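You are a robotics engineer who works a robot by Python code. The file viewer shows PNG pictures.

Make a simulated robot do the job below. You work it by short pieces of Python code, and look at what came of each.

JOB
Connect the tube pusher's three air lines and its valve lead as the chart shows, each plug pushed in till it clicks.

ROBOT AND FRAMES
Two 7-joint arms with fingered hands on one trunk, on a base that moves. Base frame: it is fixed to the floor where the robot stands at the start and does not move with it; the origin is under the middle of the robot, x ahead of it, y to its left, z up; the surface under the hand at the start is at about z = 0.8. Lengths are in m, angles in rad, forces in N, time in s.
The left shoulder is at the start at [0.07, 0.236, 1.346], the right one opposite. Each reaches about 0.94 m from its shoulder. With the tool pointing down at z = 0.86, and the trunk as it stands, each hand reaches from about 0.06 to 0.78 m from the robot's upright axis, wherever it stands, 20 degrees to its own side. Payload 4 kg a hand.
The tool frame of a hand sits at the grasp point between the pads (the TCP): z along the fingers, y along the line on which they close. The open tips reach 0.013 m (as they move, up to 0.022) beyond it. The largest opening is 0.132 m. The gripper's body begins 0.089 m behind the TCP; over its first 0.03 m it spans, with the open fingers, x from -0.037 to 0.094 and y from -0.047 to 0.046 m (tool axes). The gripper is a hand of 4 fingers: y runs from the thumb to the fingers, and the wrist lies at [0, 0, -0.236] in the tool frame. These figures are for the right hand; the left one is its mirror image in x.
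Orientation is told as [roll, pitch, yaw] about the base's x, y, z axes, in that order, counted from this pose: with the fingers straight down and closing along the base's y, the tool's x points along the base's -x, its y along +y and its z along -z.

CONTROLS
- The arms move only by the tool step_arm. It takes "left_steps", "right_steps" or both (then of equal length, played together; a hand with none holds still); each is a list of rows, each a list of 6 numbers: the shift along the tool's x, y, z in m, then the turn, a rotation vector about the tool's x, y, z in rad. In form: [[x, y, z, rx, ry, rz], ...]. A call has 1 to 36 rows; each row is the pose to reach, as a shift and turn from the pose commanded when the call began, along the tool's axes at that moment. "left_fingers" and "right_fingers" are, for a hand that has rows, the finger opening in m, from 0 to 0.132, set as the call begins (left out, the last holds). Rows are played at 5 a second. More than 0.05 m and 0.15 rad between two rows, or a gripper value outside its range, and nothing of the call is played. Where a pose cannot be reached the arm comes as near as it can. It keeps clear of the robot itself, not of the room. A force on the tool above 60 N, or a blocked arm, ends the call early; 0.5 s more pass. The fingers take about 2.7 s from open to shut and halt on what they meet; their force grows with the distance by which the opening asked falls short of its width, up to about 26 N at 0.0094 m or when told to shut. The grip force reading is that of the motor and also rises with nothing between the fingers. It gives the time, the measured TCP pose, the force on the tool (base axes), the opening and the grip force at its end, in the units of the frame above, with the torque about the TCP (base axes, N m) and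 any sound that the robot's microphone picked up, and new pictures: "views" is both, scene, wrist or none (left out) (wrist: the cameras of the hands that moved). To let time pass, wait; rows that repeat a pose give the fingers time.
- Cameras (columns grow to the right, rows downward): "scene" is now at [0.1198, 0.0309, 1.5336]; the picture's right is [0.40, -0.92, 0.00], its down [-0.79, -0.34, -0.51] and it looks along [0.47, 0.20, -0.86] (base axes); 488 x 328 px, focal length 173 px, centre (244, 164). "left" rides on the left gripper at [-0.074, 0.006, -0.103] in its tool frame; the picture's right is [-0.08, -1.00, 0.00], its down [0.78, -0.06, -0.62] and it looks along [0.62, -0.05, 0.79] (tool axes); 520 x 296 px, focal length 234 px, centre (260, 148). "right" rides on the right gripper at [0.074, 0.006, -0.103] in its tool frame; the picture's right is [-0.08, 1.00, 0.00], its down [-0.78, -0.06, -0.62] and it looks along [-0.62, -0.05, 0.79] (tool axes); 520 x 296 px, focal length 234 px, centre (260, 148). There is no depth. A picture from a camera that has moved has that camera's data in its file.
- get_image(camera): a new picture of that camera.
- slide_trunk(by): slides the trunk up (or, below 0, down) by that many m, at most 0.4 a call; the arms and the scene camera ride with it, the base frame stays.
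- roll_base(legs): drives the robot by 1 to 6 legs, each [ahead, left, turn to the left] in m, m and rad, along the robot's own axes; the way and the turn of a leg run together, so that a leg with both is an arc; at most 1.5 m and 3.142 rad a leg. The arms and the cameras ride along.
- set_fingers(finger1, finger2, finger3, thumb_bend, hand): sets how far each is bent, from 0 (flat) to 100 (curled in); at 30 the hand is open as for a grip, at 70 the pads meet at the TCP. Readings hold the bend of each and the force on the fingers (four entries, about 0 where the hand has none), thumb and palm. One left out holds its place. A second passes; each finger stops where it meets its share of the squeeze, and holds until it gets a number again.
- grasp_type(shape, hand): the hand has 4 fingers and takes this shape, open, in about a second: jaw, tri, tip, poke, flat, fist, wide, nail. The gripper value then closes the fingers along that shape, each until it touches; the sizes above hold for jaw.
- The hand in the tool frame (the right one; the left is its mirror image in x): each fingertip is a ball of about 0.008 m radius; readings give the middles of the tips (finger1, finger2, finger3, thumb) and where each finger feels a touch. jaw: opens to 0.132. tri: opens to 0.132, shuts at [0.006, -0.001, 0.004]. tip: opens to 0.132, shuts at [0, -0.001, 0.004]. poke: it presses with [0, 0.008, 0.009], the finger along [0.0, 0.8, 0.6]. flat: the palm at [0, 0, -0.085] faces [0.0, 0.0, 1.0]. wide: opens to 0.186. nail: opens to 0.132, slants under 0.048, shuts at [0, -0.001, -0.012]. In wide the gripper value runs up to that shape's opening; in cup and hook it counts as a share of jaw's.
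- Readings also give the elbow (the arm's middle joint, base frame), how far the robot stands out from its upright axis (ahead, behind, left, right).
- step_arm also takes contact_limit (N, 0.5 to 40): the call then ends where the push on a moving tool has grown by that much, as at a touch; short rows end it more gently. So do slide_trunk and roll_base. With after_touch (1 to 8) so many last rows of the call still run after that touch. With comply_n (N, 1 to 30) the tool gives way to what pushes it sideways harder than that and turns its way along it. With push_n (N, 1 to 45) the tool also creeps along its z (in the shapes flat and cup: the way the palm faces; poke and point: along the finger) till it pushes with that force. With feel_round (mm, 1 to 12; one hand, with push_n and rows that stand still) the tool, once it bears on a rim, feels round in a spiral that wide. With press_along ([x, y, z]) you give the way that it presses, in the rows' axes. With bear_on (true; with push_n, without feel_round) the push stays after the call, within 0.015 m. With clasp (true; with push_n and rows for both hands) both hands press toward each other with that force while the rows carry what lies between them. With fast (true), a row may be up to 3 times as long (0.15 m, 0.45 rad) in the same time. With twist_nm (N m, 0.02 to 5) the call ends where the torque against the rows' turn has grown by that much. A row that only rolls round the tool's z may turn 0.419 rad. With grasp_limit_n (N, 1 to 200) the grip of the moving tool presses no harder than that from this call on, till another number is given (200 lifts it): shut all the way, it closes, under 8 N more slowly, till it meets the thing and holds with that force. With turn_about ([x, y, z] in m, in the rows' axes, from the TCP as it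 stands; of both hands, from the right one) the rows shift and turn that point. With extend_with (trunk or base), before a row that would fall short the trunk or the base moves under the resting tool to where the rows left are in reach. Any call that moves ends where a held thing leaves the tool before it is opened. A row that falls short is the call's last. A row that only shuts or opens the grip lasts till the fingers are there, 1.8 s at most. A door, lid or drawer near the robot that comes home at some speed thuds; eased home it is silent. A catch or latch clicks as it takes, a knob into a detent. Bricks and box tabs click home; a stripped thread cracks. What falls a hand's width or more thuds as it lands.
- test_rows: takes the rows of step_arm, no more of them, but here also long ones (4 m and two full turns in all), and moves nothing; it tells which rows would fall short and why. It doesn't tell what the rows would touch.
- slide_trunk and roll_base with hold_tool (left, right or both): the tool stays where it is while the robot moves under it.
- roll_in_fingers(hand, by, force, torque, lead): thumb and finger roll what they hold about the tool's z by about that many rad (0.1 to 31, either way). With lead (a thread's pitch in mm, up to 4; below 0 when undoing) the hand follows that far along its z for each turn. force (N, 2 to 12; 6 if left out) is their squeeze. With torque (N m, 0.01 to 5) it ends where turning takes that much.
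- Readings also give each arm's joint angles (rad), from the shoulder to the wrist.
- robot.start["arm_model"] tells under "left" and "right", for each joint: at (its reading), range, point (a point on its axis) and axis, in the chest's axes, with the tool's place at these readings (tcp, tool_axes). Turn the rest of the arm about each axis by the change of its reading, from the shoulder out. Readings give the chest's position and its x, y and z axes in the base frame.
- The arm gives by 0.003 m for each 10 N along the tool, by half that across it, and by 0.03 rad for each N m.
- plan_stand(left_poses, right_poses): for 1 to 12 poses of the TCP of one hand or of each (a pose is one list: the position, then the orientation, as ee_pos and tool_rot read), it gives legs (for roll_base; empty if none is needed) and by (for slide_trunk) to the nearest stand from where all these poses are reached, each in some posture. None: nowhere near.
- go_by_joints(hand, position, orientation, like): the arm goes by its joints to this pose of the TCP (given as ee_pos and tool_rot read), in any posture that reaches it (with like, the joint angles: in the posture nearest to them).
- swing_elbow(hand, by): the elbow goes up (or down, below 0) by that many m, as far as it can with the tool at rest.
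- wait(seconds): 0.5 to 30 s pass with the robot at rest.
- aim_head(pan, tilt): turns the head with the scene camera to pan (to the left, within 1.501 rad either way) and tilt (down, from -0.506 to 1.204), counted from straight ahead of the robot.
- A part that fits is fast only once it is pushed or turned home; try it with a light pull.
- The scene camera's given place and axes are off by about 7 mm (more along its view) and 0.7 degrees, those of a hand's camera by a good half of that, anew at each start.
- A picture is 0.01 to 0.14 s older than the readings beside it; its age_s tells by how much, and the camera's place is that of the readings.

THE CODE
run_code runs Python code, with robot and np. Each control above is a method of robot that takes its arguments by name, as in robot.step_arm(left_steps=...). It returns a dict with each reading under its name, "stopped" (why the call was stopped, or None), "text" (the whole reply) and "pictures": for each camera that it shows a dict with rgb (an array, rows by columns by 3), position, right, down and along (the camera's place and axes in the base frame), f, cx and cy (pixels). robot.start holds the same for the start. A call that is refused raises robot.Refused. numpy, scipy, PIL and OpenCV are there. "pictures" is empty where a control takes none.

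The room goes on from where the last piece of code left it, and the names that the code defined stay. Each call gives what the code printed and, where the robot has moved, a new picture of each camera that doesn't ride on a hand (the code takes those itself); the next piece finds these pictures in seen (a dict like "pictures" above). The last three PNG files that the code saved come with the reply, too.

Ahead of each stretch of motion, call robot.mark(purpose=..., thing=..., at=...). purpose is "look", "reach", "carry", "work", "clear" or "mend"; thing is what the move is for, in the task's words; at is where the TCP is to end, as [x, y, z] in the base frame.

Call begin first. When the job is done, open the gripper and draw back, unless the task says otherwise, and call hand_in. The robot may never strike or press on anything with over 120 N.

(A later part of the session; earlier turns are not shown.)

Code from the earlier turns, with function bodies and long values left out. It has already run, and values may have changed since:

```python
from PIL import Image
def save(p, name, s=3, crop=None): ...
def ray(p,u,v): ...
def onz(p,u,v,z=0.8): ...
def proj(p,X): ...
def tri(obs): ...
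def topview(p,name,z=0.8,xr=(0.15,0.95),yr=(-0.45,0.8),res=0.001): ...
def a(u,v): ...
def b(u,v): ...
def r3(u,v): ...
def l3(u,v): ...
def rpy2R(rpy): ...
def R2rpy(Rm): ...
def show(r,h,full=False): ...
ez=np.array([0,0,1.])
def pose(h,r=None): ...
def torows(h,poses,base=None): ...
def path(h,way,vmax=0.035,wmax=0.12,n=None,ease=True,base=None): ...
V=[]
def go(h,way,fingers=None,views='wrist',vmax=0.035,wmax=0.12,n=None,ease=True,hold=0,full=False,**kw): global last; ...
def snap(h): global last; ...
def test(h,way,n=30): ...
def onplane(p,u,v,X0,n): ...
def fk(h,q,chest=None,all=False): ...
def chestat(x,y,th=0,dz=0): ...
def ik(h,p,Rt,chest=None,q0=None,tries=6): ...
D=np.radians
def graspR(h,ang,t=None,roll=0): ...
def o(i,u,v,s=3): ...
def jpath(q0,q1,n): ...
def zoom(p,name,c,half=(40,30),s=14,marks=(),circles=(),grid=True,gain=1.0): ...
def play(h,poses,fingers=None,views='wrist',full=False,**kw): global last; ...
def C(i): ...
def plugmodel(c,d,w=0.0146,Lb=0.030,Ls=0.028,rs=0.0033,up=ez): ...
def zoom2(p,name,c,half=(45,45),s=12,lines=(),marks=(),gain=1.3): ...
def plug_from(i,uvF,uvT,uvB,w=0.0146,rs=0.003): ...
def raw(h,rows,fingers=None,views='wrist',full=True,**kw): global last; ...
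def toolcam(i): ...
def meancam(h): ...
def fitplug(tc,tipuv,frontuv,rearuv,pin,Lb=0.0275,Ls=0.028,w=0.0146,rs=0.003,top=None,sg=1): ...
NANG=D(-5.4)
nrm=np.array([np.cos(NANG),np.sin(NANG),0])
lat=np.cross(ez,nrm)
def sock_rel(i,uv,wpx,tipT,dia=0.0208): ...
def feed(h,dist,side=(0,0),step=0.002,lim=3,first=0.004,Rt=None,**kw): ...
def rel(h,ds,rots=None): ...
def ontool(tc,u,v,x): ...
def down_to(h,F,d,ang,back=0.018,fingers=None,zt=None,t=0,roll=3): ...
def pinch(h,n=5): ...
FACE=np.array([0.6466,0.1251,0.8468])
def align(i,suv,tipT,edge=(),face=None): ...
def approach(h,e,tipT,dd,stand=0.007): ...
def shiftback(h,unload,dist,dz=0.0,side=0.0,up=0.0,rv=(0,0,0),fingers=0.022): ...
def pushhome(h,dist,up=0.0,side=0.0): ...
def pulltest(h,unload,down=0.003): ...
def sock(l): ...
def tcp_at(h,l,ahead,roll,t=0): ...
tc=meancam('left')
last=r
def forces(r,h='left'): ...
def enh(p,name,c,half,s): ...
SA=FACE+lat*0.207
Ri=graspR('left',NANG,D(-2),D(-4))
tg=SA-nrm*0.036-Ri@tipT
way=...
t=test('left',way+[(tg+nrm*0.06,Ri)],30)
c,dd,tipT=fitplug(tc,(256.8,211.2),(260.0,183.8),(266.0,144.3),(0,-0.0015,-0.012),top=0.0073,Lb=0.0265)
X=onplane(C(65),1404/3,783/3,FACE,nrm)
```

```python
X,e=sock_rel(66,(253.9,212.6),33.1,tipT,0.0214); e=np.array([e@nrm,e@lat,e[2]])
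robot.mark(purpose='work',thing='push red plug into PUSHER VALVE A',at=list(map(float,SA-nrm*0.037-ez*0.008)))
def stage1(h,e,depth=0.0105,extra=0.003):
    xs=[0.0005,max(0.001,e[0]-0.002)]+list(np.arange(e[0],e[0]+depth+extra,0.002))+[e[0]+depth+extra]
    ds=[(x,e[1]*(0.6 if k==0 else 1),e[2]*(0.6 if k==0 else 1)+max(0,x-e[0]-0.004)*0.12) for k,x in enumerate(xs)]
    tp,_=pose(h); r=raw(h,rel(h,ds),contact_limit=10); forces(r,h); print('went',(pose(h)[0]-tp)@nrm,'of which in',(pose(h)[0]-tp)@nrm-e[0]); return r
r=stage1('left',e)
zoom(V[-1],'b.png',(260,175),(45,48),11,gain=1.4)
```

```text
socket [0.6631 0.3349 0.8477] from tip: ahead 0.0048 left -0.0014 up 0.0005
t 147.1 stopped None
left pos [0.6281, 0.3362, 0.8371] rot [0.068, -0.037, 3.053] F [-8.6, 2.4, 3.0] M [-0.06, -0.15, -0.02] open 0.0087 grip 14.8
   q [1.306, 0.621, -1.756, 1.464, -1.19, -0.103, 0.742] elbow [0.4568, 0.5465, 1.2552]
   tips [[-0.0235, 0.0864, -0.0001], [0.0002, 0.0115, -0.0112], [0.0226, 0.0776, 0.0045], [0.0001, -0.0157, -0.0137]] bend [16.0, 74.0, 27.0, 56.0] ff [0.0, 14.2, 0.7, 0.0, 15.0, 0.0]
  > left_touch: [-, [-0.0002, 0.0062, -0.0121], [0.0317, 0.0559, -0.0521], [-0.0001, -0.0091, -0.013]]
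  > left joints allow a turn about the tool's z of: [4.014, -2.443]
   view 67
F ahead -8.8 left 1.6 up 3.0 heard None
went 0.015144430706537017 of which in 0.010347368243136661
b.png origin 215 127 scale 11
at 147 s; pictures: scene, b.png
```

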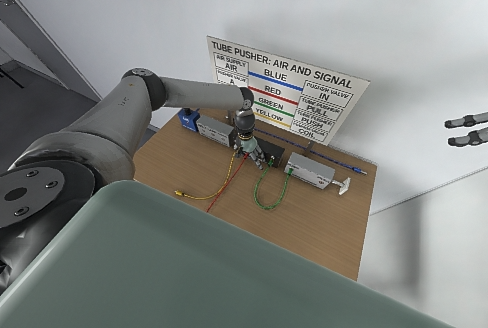

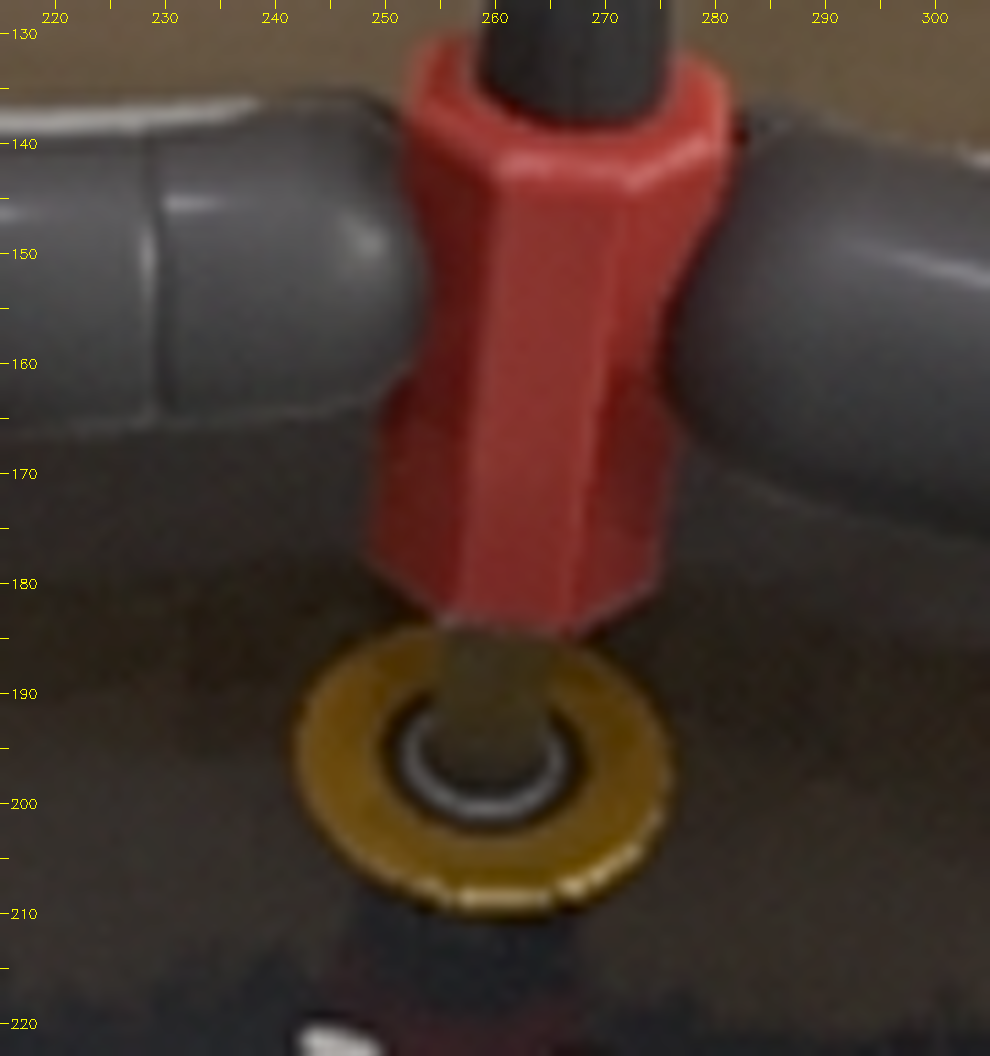

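```python
r=shiftback('left',0.0045,0.0175,dz=-0.003,side=0.0007,up=0.0003,rv=(0,D(6),0),fingers=0.021)
zoom(V[-1],'b.png',(262,170),(55,48),11,gain=1.4)
```

```text
t 149.0 stopped None
left pos [0.6108, 0.338, 0.8411] rot [0.072, 0.06, 3.062] F [-0.4, 0.1, -0.6] M [0.02, -0.02, 0.0] open 0.0215 grip 0.1
   q [1.283, 0.728, -1.747, 1.662, -1.119, -0.244, 0.806] elbow [0.4358, 0.5769, 1.2536]
   tips [[-0.0229, 0.1008, -0.0108], [-0.0003, 0.0184, -0.011], [0.0226, 0.1028, -0.0115], [0.0, -0.0204, -0.0119]] bend [2.0, 69.0, 0.0, 53.0] ff [0.0, 0.1, 0.0, 0.0, 0.0, 0.0]
  > left joints allow a turn about the tool's z of: [4.014, -2.269]
   view 68
b.png origin 207 122 scale 11
at 149 s; pictures: scene, b.png
```

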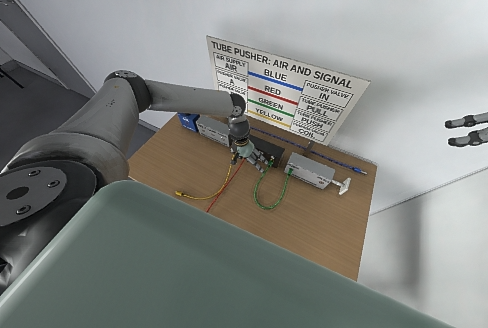

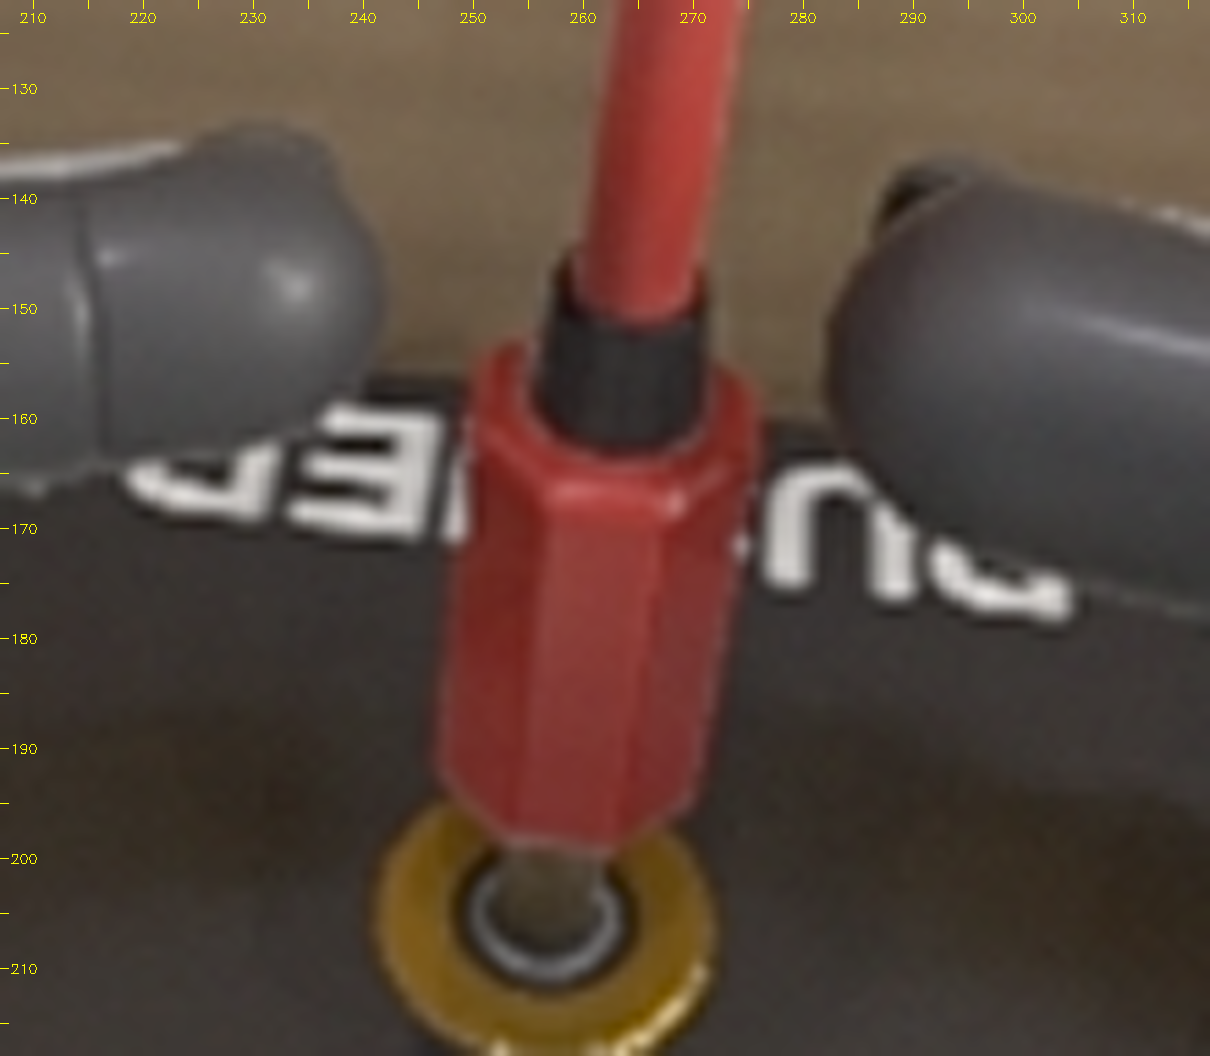

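```python
def home(h,g=0.0175):
    r=raw(h,[[0]*6],fingers=0.0,grasp_limit_n=26,views='none'); forces(r,h)
    F=np.array(r[h+'_wrist_force'])
    xs=[0.003,0.007,0.011,0.015,0.019]
    r=raw(h,rel(h,[(x,0.0003*(F@lat),0.0003*F[2]+0.0008+x*0.15) for x in xs])); forces(r,h); return r
def more(h,dx):
    F=np.array(last[h+'_wrist_force']); s=np.clip(0.0004*(F@lat),-0.002,0.002); u=np.clip(0.00035*F[2],-0.002,0.003)
    r=raw(h,rel(h,[(dx*k,s,u+dx*k*0.08) for k in (0.15,0.45,0.75,1)])); forces(r,h); return r
r=home('left')
if not r.get('heard') and abs(np.array(r['left_wrist_force'])@nrm)<27: r=more('left',0.009)
zoom(V[-1],'b.png',(262,170),(55,48),10,gain=1.4)
```

```text
t 150.7 stopped None
left pos [0.6097, 0.3378, 0.8391] rot [0.074, 0.059, 3.063] F [-1.8, 0.6, 0.0] M [-0.02, 0.0, -0.03] open 0.0002 grip 25.5
   q [1.281, 0.728, -1.747, 1.663, -1.121, -0.244, 0.806] elbow [0.4381, 0.58, 1.2532]
   tips [[-0.0225, 0.0919, -0.0038], [-0.0002, 0.0066, -0.0109], [0.0233, 0.0877, -0.001], [-0.0003, -0.0106, -0.0127]] bend [13.0, 75.0, 15.0, 89.0] ff [0.0, 14.7, 0.0, 0.0, 14.9, 0.0]
  > left_touch: [-, [0.001, 0.0019, -0.0075], -, [0.0011, -0.0046, -0.0094]]
  > left joints allow a turn about the tool's z of: [4.014, -2.269]
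F ahead -1.8 left 0.4 up 0.0 heard None
t 152.1 stopped None
left pos [0.6248, 0.3357, 0.8428] rot [0.069, 0.056, 3.058] F [-9.6, 0.8, -0.3] M [0.0, -0.06, -0.01] open 0.0 grip 26.0
   q [1.29, 0.696, -1.74, 1.599, -1.131, -0.216, 0.778] elbow [0.4391, 0.5701, 1.256]
   tips [[-0.0229, 0.0779, 0.0031], [-0.0002, 0.0066, -0.0109], [0.0232, 0.09, -0.0004], [0.0002, -0.0109, -0.012]] bend [27.0, 75.0, 14.0, 89.0] ff [0.0, 18.5, 0.0, 0.0, 17.0, 0.1]
  > left_touch: [-, [0.0016, 0.0025, -0.007], -, [0.0011, -0.0047, -0.0087]]
  > left joints allow a turn about the tool's z of: [4.014, -2.269]
   view 69
F ahead -9.6 left -0.1 up -0.3 heard None
t 153.2 stopped None
left pos [0.6271, 0.3362, 0.8428] rot [0.069, 0.05, 3.056] F [-21.8, 3.1, 0.0] M [0.0, -0.1, 0.01] open 0.0 grip 25.9
   q [1.292, 0.682, -1.738, 1.571, -1.138, -0.201, 0.768] elbow [0.4493, 0.5643, 1.2557]
   tips [[-0.0229, 0.0779, 0.0031], [-0.0002, 0.0066, -0.0109], [0.0232, 0.09, -0.0004], [0.0002, -0.0109, -0.012]] bend [27.0, 75.0, 14.0, 89.0] ff [0.0, 21.0, 0.1, 0.0, 20.2, 0.0]
  > left_touch: [-, [0.0019, 0.002, -0.0069], -, [0.0008, -0.0047, -0.0086]]
  > left joints allow a turn about the tool's z of: [4.014, -2.443]
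  > heard: snap
   view 70
F ahead -22.0 left 1.0 up 0.0 heard snap
b.png origin 207 122 scale 10
at 153 s; pictures: scene, b.png
```

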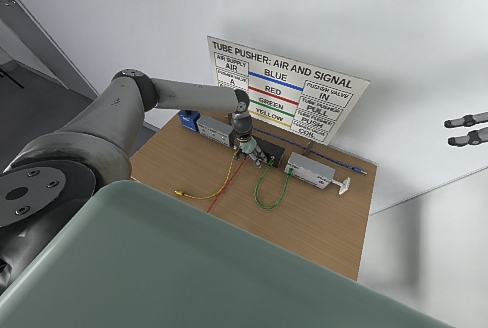

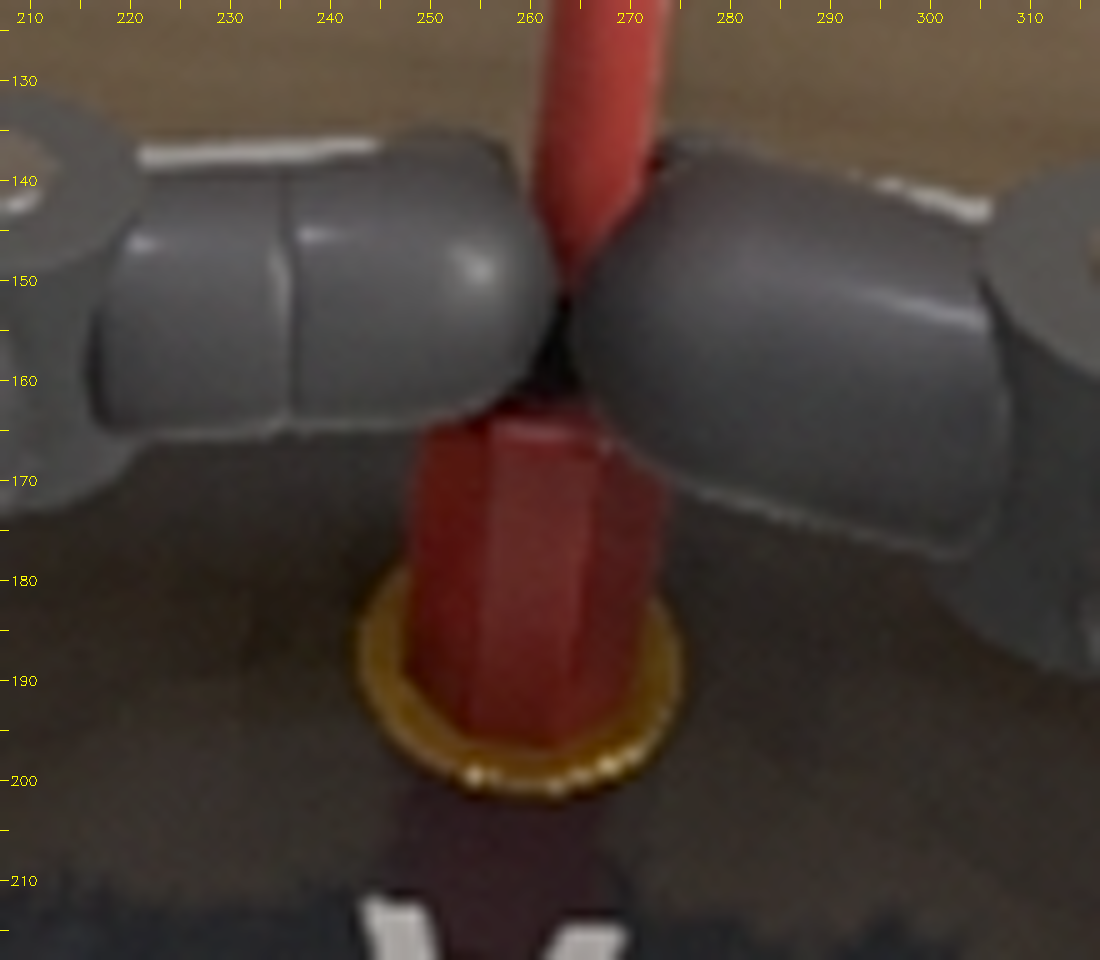

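```python
r=pulltest('left',0.0115,down=0.002); forces(r)
zoom(V[-1],'c.png',(262,170),(55,48),6,gain=1.4)
if np.array(r['left_wrist_force'])@nrm>2.5:
    robot.mark(purpose='clear',thing='red plug in A',at=[0.61,0.338,0.885])
    r=raw('left',rel('left',[(0.002,0,0),(0.003,0,0),(0.003,0,0),(0.001,0,0.001)]),fingers=0.022,views='none')
    G=np.array([0.358,0.536,0.81]); ang=D(91); d=np.array([np.cos(ang),np.sin(ang),0])
    robot.mark(purpose='reach',thing='yellow valve lead, free plug',at=[0.358,0.53,0.80])
    p0,R_=pose('left')
    way=[(p0+ez*0.038-nrm*0.01,R_),(np.array([0.48,0.44,0.895]),graspR('left',D(45),D(2),D(-3))),(np.r_[(G-d*0.014)[:2],0.846],graspR('left',ang,0,D(-3)))]
    t=test('left',way+[(np.r_[G[:2],0.796],graspR('left',ang,0,D(-3)))],28)
    if 'every row' in t['text'] and r['left_opening']>0.015:
        r=go('left',way,fingers=0.027,vmax=0.033,wmax=0.12,full=True); save(V[-1],'a.png',3)
        zoom(V[-1],'b.png',(262,135),(50,55),10,gain=1.3)
```

```text
t 154.4 stopped None
left pos [0.6262, 0.3365, 0.842] rot [0.071, 0.062, 3.063] F [3.4, 0.7, -1.4] M [-0.01, 0.05, -0.04] open 0.0 grip 26.2
   q [1.286, 0.703, -1.733, 1.611, -1.131, -0.227, 0.785] elbow [0.4423, 0.5711, 1.2562]
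   tips [[-0.0229, 0.0779, 0.0031], [0.0007, 0.0068, -0.0101], [0.0232, 0.09, -0.0004], [0.0002, -0.0109, -0.012]] bend [27.0, 75.0, 14.0, 89.0] ff [0.0, 17.1, 0.0, 0.0, 17.3, 0.0]
  > left_touch: [-, [0.0018, 0.0019, -0.0071], -, [0.0014, -0.0058, -0.0076]]
  > left joints allow a turn about the tool's z of: [4.014, -2.269]
   view 71
pull 3.319034860327512 heard None
F ahead 3.3 left 1.0 up -1.4 heard None
c.png origin 207 122 scale 6
t 155.6 stopped None
left pos [0.6225, 0.3356, 0.8436] rot [0.071, 0.06, 3.063] F [0.0, -0.5, -1.0] M [0.01, -0.02, -0.02] open 0.0232 grip 0.1
   q [1.3, 0.705, -1.758, 1.618, -1.117, -0.218, 0.791] elbow [0.4444, 0.5697, 1.2571]
   tips [[-0.023, 0.102, -0.0133], [0.0002, 0.0198, -0.0112], [0.0232, 0.1034, -0.0136], [-0.0004, -0.021, -0.0129]] bend [1.0, 68.0, 0.0, 52.0] ff [0.0, 0.0, 0.0, 0.0, 0.0, 0.0]
  > left joints allow a turn about the tool's z of: [4.014, -2.269]
every row is in reach
left fingertips at the last pose, as now bent (base frame): [[0.461, 0.516, 0.813], [0.379, 0.538, 0.807], [0.461, 0.562, 0.814], [0.338, 0.537, 0.806]]
t 160.5 stopped None
left pos [0.3592, 0.5228, 0.8449] rot [0.054, -0.002, -1.557] F [0.7, 0.5, -0.2] M [0.03, -0.01, 0.0] open 0.0261 grip 0.1
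   q [1.023, 1.56, -1.805, 2.276, -0.871, -0.506, 2.112] elbow [0.1977, 0.717, 1.3151]
   tips [[-0.023, 0.1025, -0.0121], [-0.0001, 0.0222, -0.0114], [0.0232, 0.1034, -0.0136], [0.0004, -0.0231, -0.0132]] bend [2.0, 67.0, 0.0, 50.0] ff [0.0, 0.0, 0.0, 0.0, 0.0, 0.0]
  > left joints allow a turn about the tool's z of: [5.061, -0.873]
   rows 18 miss [ 0.001   0.0008 -0.0011]
   view 72
b.png origin 212 80 scale 10
at 161 s; pictures: scene, c.png, a.png, b.png
```

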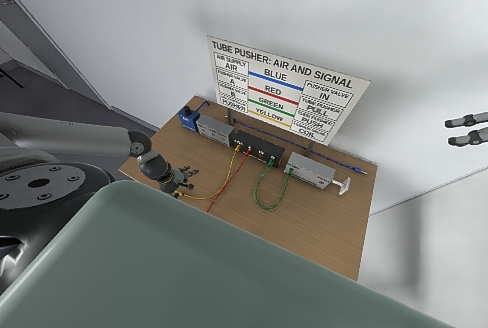

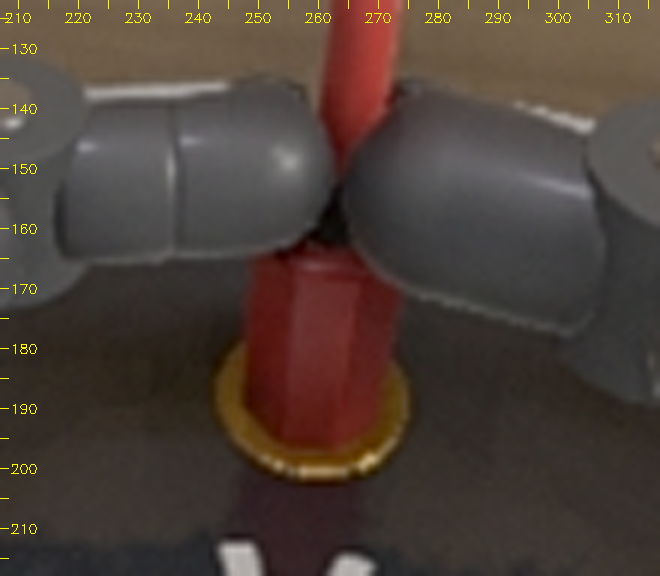

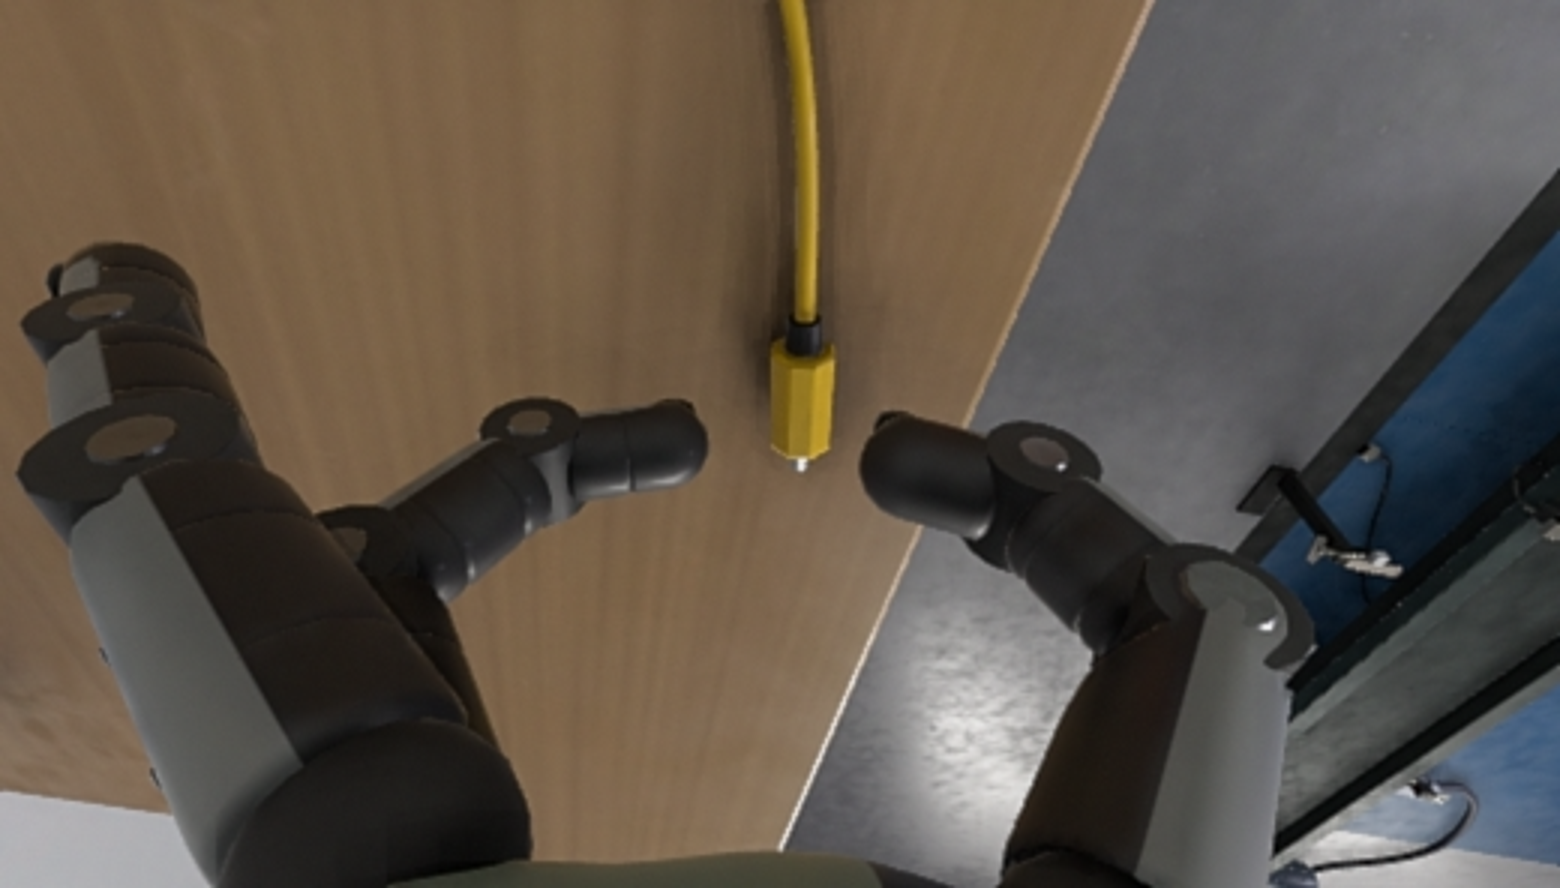

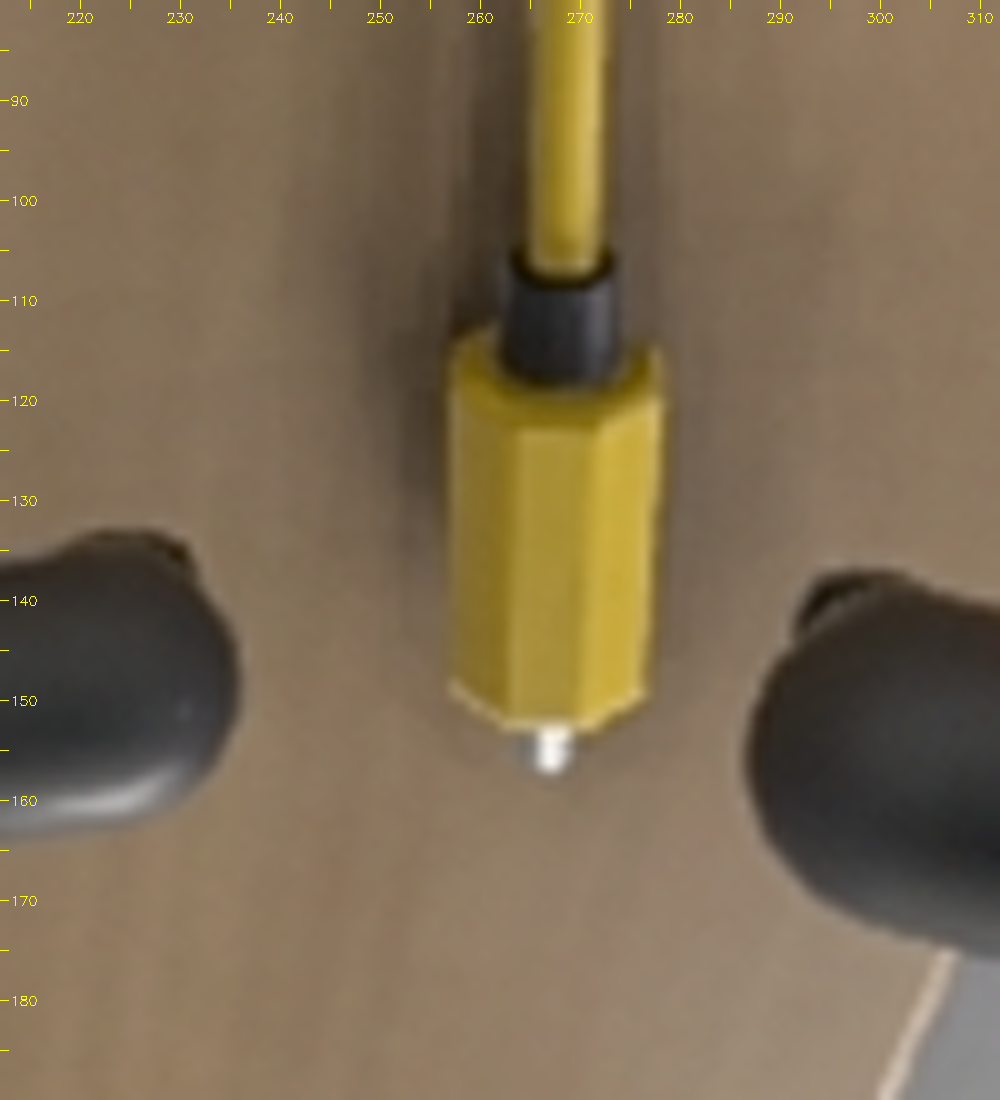

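```python
import inspect
save(V[72],'a.png') if 'save' in globals() else None
zoom(V[72],'b.png',(267,140),(40,35),12)
print(last['text'])
```

```text
b.png origin 227 105 scale 12
time: 160.5
left_ee_pos: [0.3592, 0.5228, 0.8449]
left_tool_rot: [0.054, -0.002, -1.557]
left_wrist_force: [0.7, 0.5, -0.2]
left_moment: [0.03, -0.01, 0.0]
left_opening: 0.0261
left_finger_force: 0.1
left_shape: nail
left_bend: [2.0, 67.0, 0.0, 50.0]
left_finger forces: [0.0, 0.0, 0.0, 0.0, 0.0, 0.0]
left_fingertips: [[-0.023, 0.1025, -0.0121], [-0.0001, 0.0222, -0.0114], [0.0232, 0.1034, -0.0136], [0.0004, -0.0231, -0.0132]]
left_joint angles: [1.023, 1.56, -1.805, 2.276, -0.871, -0.506, 2.112]
left_elbow: [0.1977, 0.717, 1.3151]
right_ee_pos: [0.5691, -0.2038, 1.2709]
right_tool_rot: [-0.001, 0.002, -0.001]
right_wrist_force: [0.4, -0.5, 0.0]
right_moment: [0.02, -0.01, 0.02]
right_opening: 0.132
right_finger_force: 0.1
right_shape: tip
right_bend: [1.0, 30.0, 1.0, 30.0]
right_finger forces: [0.1, 0.0, 0.0, 0.1, 0.0, 0.1]
right_fingertips: [[0.0229, 0.1016, -0.0107], [0.0004, 0.0741, 0.0051], [-0.0232, 0.1019, -0.0107], [0.0007, -0.076, 0.004]]
right_joint angles: [2.772, 0.723, -2.529, 1.859, -1.374, 0.757, 0.789]
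right_elbow: [0.2867, -0.3162, 1.5826]
left joints allow a turn about the tool's z of: [5.061, -0.873]
trunk travel left (down, up): [-0.82, 0.12]
robot x, y, heading: [0.1011, 0.1358, -0.0]
stands out: [0.525, 0.288, 0.654, 0.536]
chest position: [0.1023, 0.1357, 1.3386]
chest axes: [[1.0, -0.0015, -0.0022], [0.0015, 1.0, -0.0005], [0.0022, 0.0005, 1.0]]
head pan, tilt: [0.407, 1.033]
at 161 s; pictures: a.png, b.png
```

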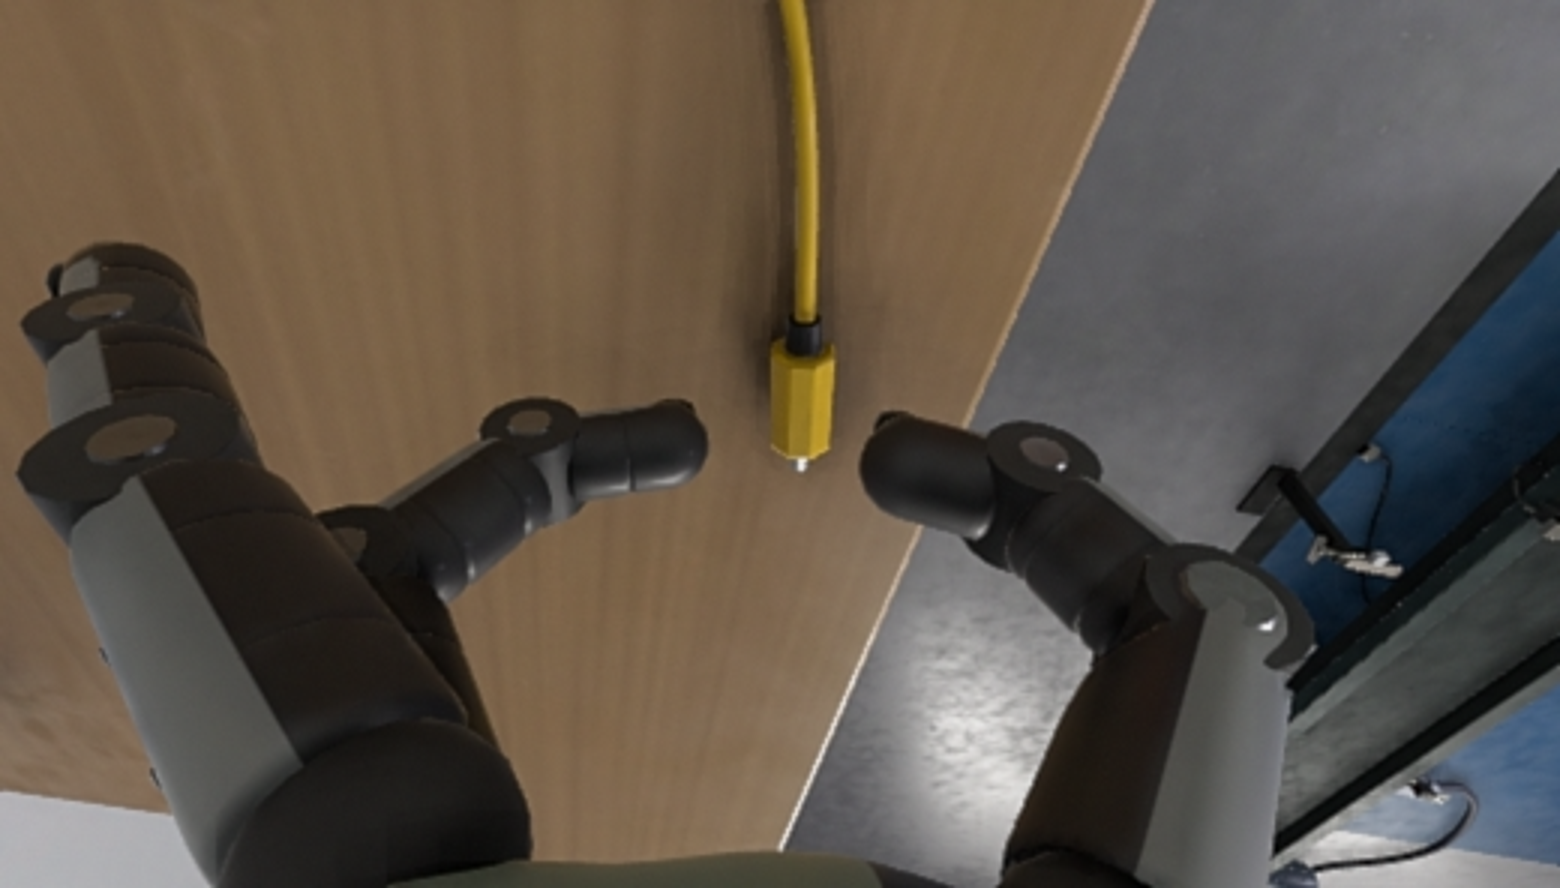

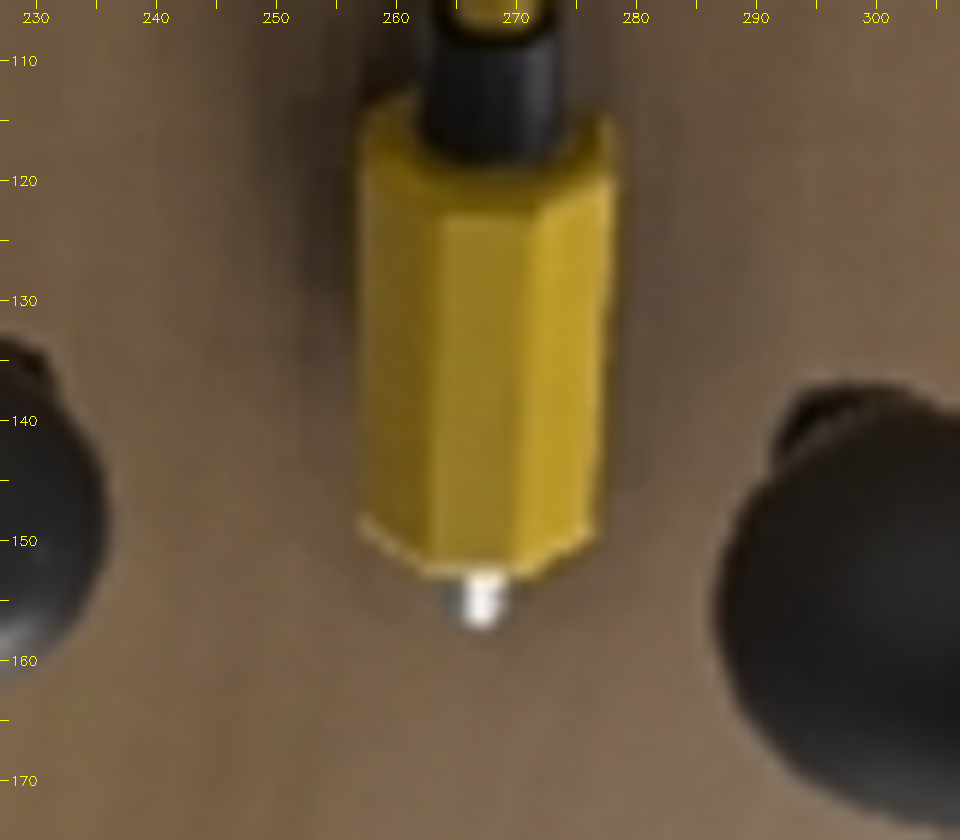

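```python
F,d,ang=plug_from(72,(266.7,153.0),(266.4,157.7),(267.9,122.8))
r=down_to('left',F,d,ang,back=0.0205)
zoom(V[-1],'a.png',(265,150),(70,55),7)
```

```text
front [0.3546 0.561  0.8138] ang 94.21772921645774 body 0.02697785771321156 stem 0.00831494617477526
t 164.1 stopped stopped in row 14 (left hand): the force on the tool changed by as much as was asked; the commanded pose now lies on the row's line, as far along as the tool got
left pos [0.3611, 0.5402, 0.7983] rot [0.054, -0.002, -1.501] F [-0.3, -0.2, 0.7] M [-0.01, 0.04, 0.0] open 0.0263 grip 0.0
   q [0.937, 1.503, -1.852, 2.138, -0.702, -0.501, 2.049] elbow [0.2089, 0.7139, 1.2996]
   tips [[-0.023, 0.1025, -0.0121], [-0.0001, 0.0222, -0.0114], [0.0232, 0.1034, -0.0136], [0.0004, -0.0231, -0.0132]] bend [2.0, 67.0, 0.0, 50.0] ff [0.1, 0.0, 0.0, 0.1, 0.4, 0.0]
  > left_touch: [-, -, -, [0.0005, -0.0239, -0.0032]]
  > left joints allow a turn about the tool's z of: [5.061, -0.873]
  > stopped in row 14 (left hand): the force on the tool changed by as much as was asked; the commanded pose now lies on the row's line, as far along as the tool got
   rows 17 miss [ 0.0024 -0.0006  0.0101]
   view 73
a.png origin 195 95 scale 7
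at 164 s; pictures: scene, a.png
```

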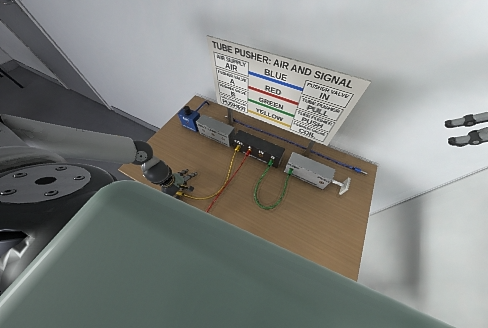

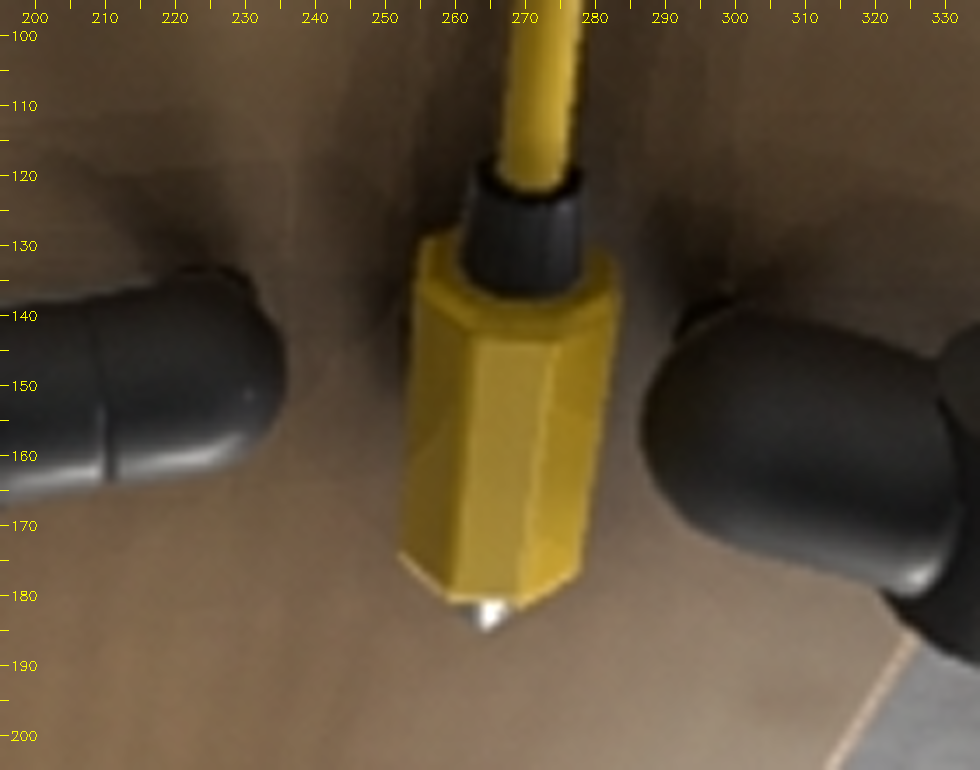

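```python
r=raw('left',[[0,-0.0015,0,0,0,0]]+[[0,-0.0022,0,0,0,0]]*4,fingers=0.0,push_n=3,grasp_limit_n=5)
zoom(V[-1],'a.png',(265,150),(70,55),7)
```

```text
t 165.6 stopped None
left pos [0.357, 0.5408, 0.7979] rot [0.054, -0.002, -1.501] F [-1.1, 1.2, 1.0] M [-0.02, 0.01, 0.02] open 0.0115 grip 5.3
   q [0.932, 1.506, -1.854, 2.138, -0.693, -0.503, 2.042] elbow [0.2051, 0.7143, 1.3026]
   tips [[-0.0235, 0.0956, -0.0067], [0.0, 0.0122, -0.0107], [0.0227, 0.0958, -0.0064], [-0.0003, -0.0168, -0.0125]] bend [9.0, 73.0, 8.0, 55.0] ff [0.0, 3.5, 0.1, 0.0, 4.3, 0.1]
  > left_touch: [-, [0.0002, 0.006, -0.0104], -, [0.0, -0.0107, -0.0108]]
  > left joints allow a turn about the tool's z of: [5.061, -0.873]
   view 74
a.png origin 195 95 scale 7
at 166 s; pictures: scene, a.png
```

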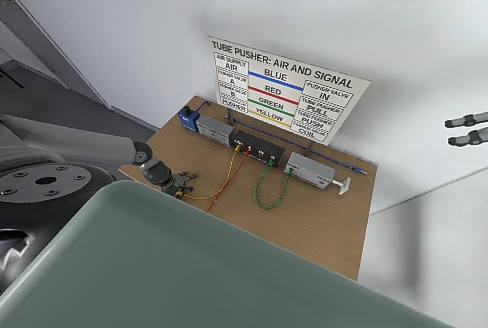

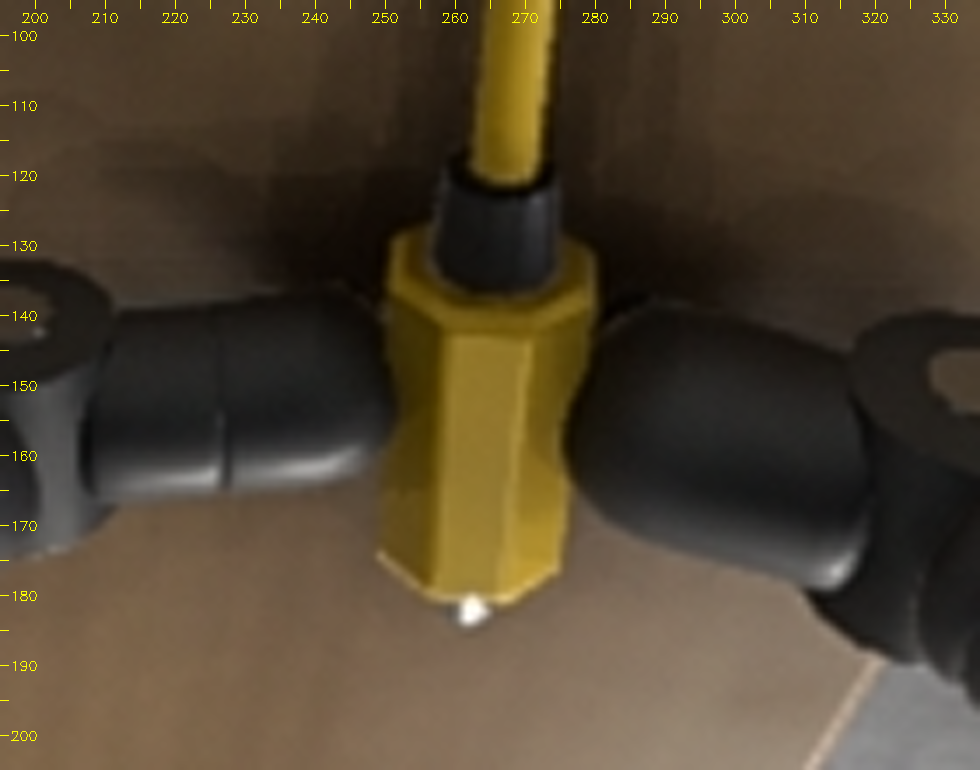

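```python
robot.mark(purpose='carry',thing='yellow valve lead, free plug, to controller PUSHER',at=[0.645,0.49,0.845])
r=raw('left',rel('left',[(0,0,z) for z in (.007,.014)]),fingers=0.0,grasp_limit_n=18,views='none')
last=robot.set_fingers(finger1=0,finger3=0,hand='left'); show(last,'left',True)
snap('left'); zoom(V[-1],'a.png',(265,150),(70,55),7)
for i in range(50,len(V)):
    if 'tcp' in V[i]:
        p,R_=V[i]['tcp']; print(i,V[i]['h'],p,np.degrees(R2rpy(R_)).round(1))
    else: print(i,V[i]['h'])
```

```text
t 166.5 stopped None
left pos [0.3589, 0.5414, 0.8111] rot [0.056, -0.002, -1.501] F [-0.4, 0.0, 0.6] M [0.03, 0.01, -0.02] open 0.0093 grip 17.7
   q [0.948, 1.534, -1.833, 2.173, -0.737, -0.501, 2.061] elbow [0.2036, 0.716, 1.3086]
   tips [[-0.0228, 0.0805, 0.002], [0.0006, 0.0115, -0.0112], [0.0225, 0.0883, -0.0005], [-0.0006, -0.0144, -0.0126]] bend [24.0, 73.0, 15.0, 90.0] ff [0.0, 15.4, 0.0, 0.0, 15.6, 0.1]
  > left_touch: [-, [0.0005, 0.0065, -0.0119], -, [0.0001, -0.0091, -0.013]]
  > left joints allow a turn about the tool's z of: [5.061, -0.873]
t 167.4 stopped None
left pos [0.3588, 0.5414, 0.8108] rot [0.054, -0.003, -1.501] F [-1.5, -0.7, 0.2] M [-0.01, 0.0, 0.02] open 0.1031 grip 15.6
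   q [0.948, 1.532, -1.833, 2.173, -0.737, -0.501, 2.063] elbow [0.2036, 0.716, 1.3086]
   tips [[-0.0237, 0.1012, -0.011], [0.0006, 0.0115, -0.0112], [0.0225, 0.0851, 0.0014], [-0.0006, -0.0144, -0.0126]] bend [3.0, 73.0, 17.0, 90.0] ff [0.0, 15.4, 0.0, 0.0, 15.6, 0.0]
  > left_touch: [-, [0.001, 0.006, -0.0117], -, [0.0001, -0.0092, -0.0131]]
   view 75
a.png origin 195 95 scale 7
50 left [0.637  0.3816 0.8396] [ 50.2   3.  178.3]
51 scene
52 left [0.6376 0.3817 0.8385] [ 50.2   2.9 178.2]
53 left [0.6385 0.3812 0.838 ] [ 50.1   2.8 178.2]
54 left [0.6363 0.3812 0.8384] [ 50.2   2.9 178.2]
55 left [0.6399 0.3835 0.8406] [ 50.1   3.1 178.3]
56 left [0.6418 0.3831 0.8414] [ 50.2   2.6 178.2]
57 left [0.6447 0.3853 0.8427] [ 50.2   2.5 178.2]
58 left [0.6488 0.3852 0.8427] [ 50.    2.5 178.5]
59 left [0.6469 0.3848 0.8431] [ 50.2   3.  178.3]
60 scene
61 left [0.3579 0.7027 0.8449] [  1.1  -0.5 -96. ]
62 left [0.3563 0.721  0.7978] [  1.8   0.4 -94.7]
63 left [0.3557 0.7214 0.7983] [  2.7   0.3 -94.5]
64 left [0.3597 0.7211 0.8271] [  1.9   0.4 -94.7]
65 left [0.5853 0.3385 0.8372] [  4.2  -1.7 174.6]
66 left [0.6132 0.3395 0.8355] [  3.8  -2.2 175. ]
67 left [0.6281 0.3362 0.8371] [  3.9  -2.1 174.9]
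68 left [0.6108 0.338  0.8411] [  4.1   3.4 175.4]
69 left [0.6248 0.3357 0.8428] [  4.    3.2 175.2]
70 left [0.6271 0.3362 0.8428] [  4.    2.9 175.1]
71 left [0.6262 0.3365 0.842 ] [  4.1   3.6 175.5]
72 left [0.3592 0.5228 0.8449] [  3.1  -0.1 -89.2]
73 left [0.3611 0.5402 0.7983] [  3.1  -0.1 -86. ]
74 left [0.357  0.5408 0.7979] [  3.1  -0.1 -86. ]
75 left [0.3588 0.5414 0.8108] [  3.1  -0.2 -86. ]
at 167 s; pictures: scene, a.png
```

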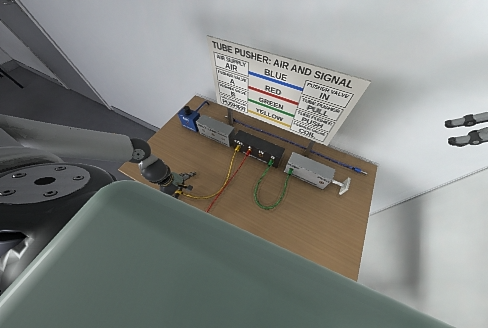

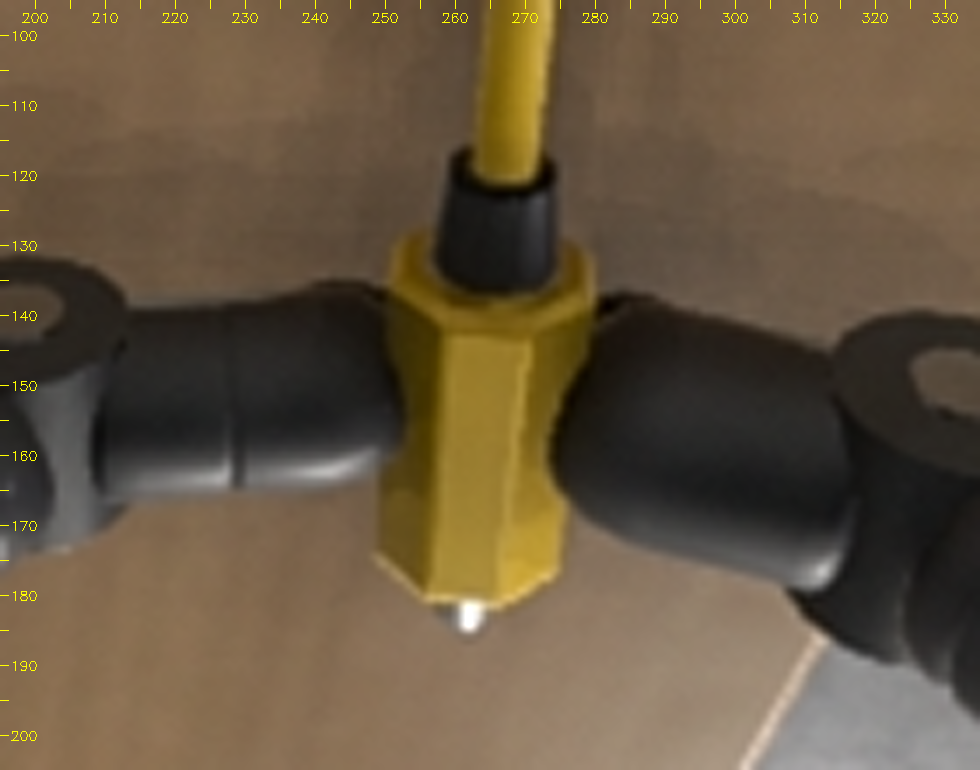

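```python
def montage(items,name,cols=2):
    ims=[]
    for (i,c,half,s,g) in items:
        zoom(V[i],'_t.png',c,half,s,gain=g); ims.append(np.array(Image.open('_t.png')))
    H=max(x.shape[0] for x in ims); W=max(x.shape[1] for x in ims)
    rows=(len(ims)+cols-1)//cols; out=np.zeros((rows*H,cols*W,3),np.uint8)
    for k,x in enumerate(ims): out[(k//cols)*H:(k//cols)*H+x.shape[0],(k%cols)*W:(k%cols)*W+x.shape[1]]=x
    Image.fromarray(out).save(name)
montage([(i,(265,165),(45,45),7,1.4) for i in (50,53,55,57,59,75)],'a.png',3)
save(V[50],'b.png'); save(V[65],'c.png')
```

```text
_t.png origin 220 120 scale 7
_t.png origin 220 120 scale 7
_t.png origin 220 120 scale 7
_t.png origin 220 120 scale 7
_t.png origin 220 120 scale 7
_t.png origin 220 120 scale 7
at 167 s; pictures: a.png, b.png, c.png
```

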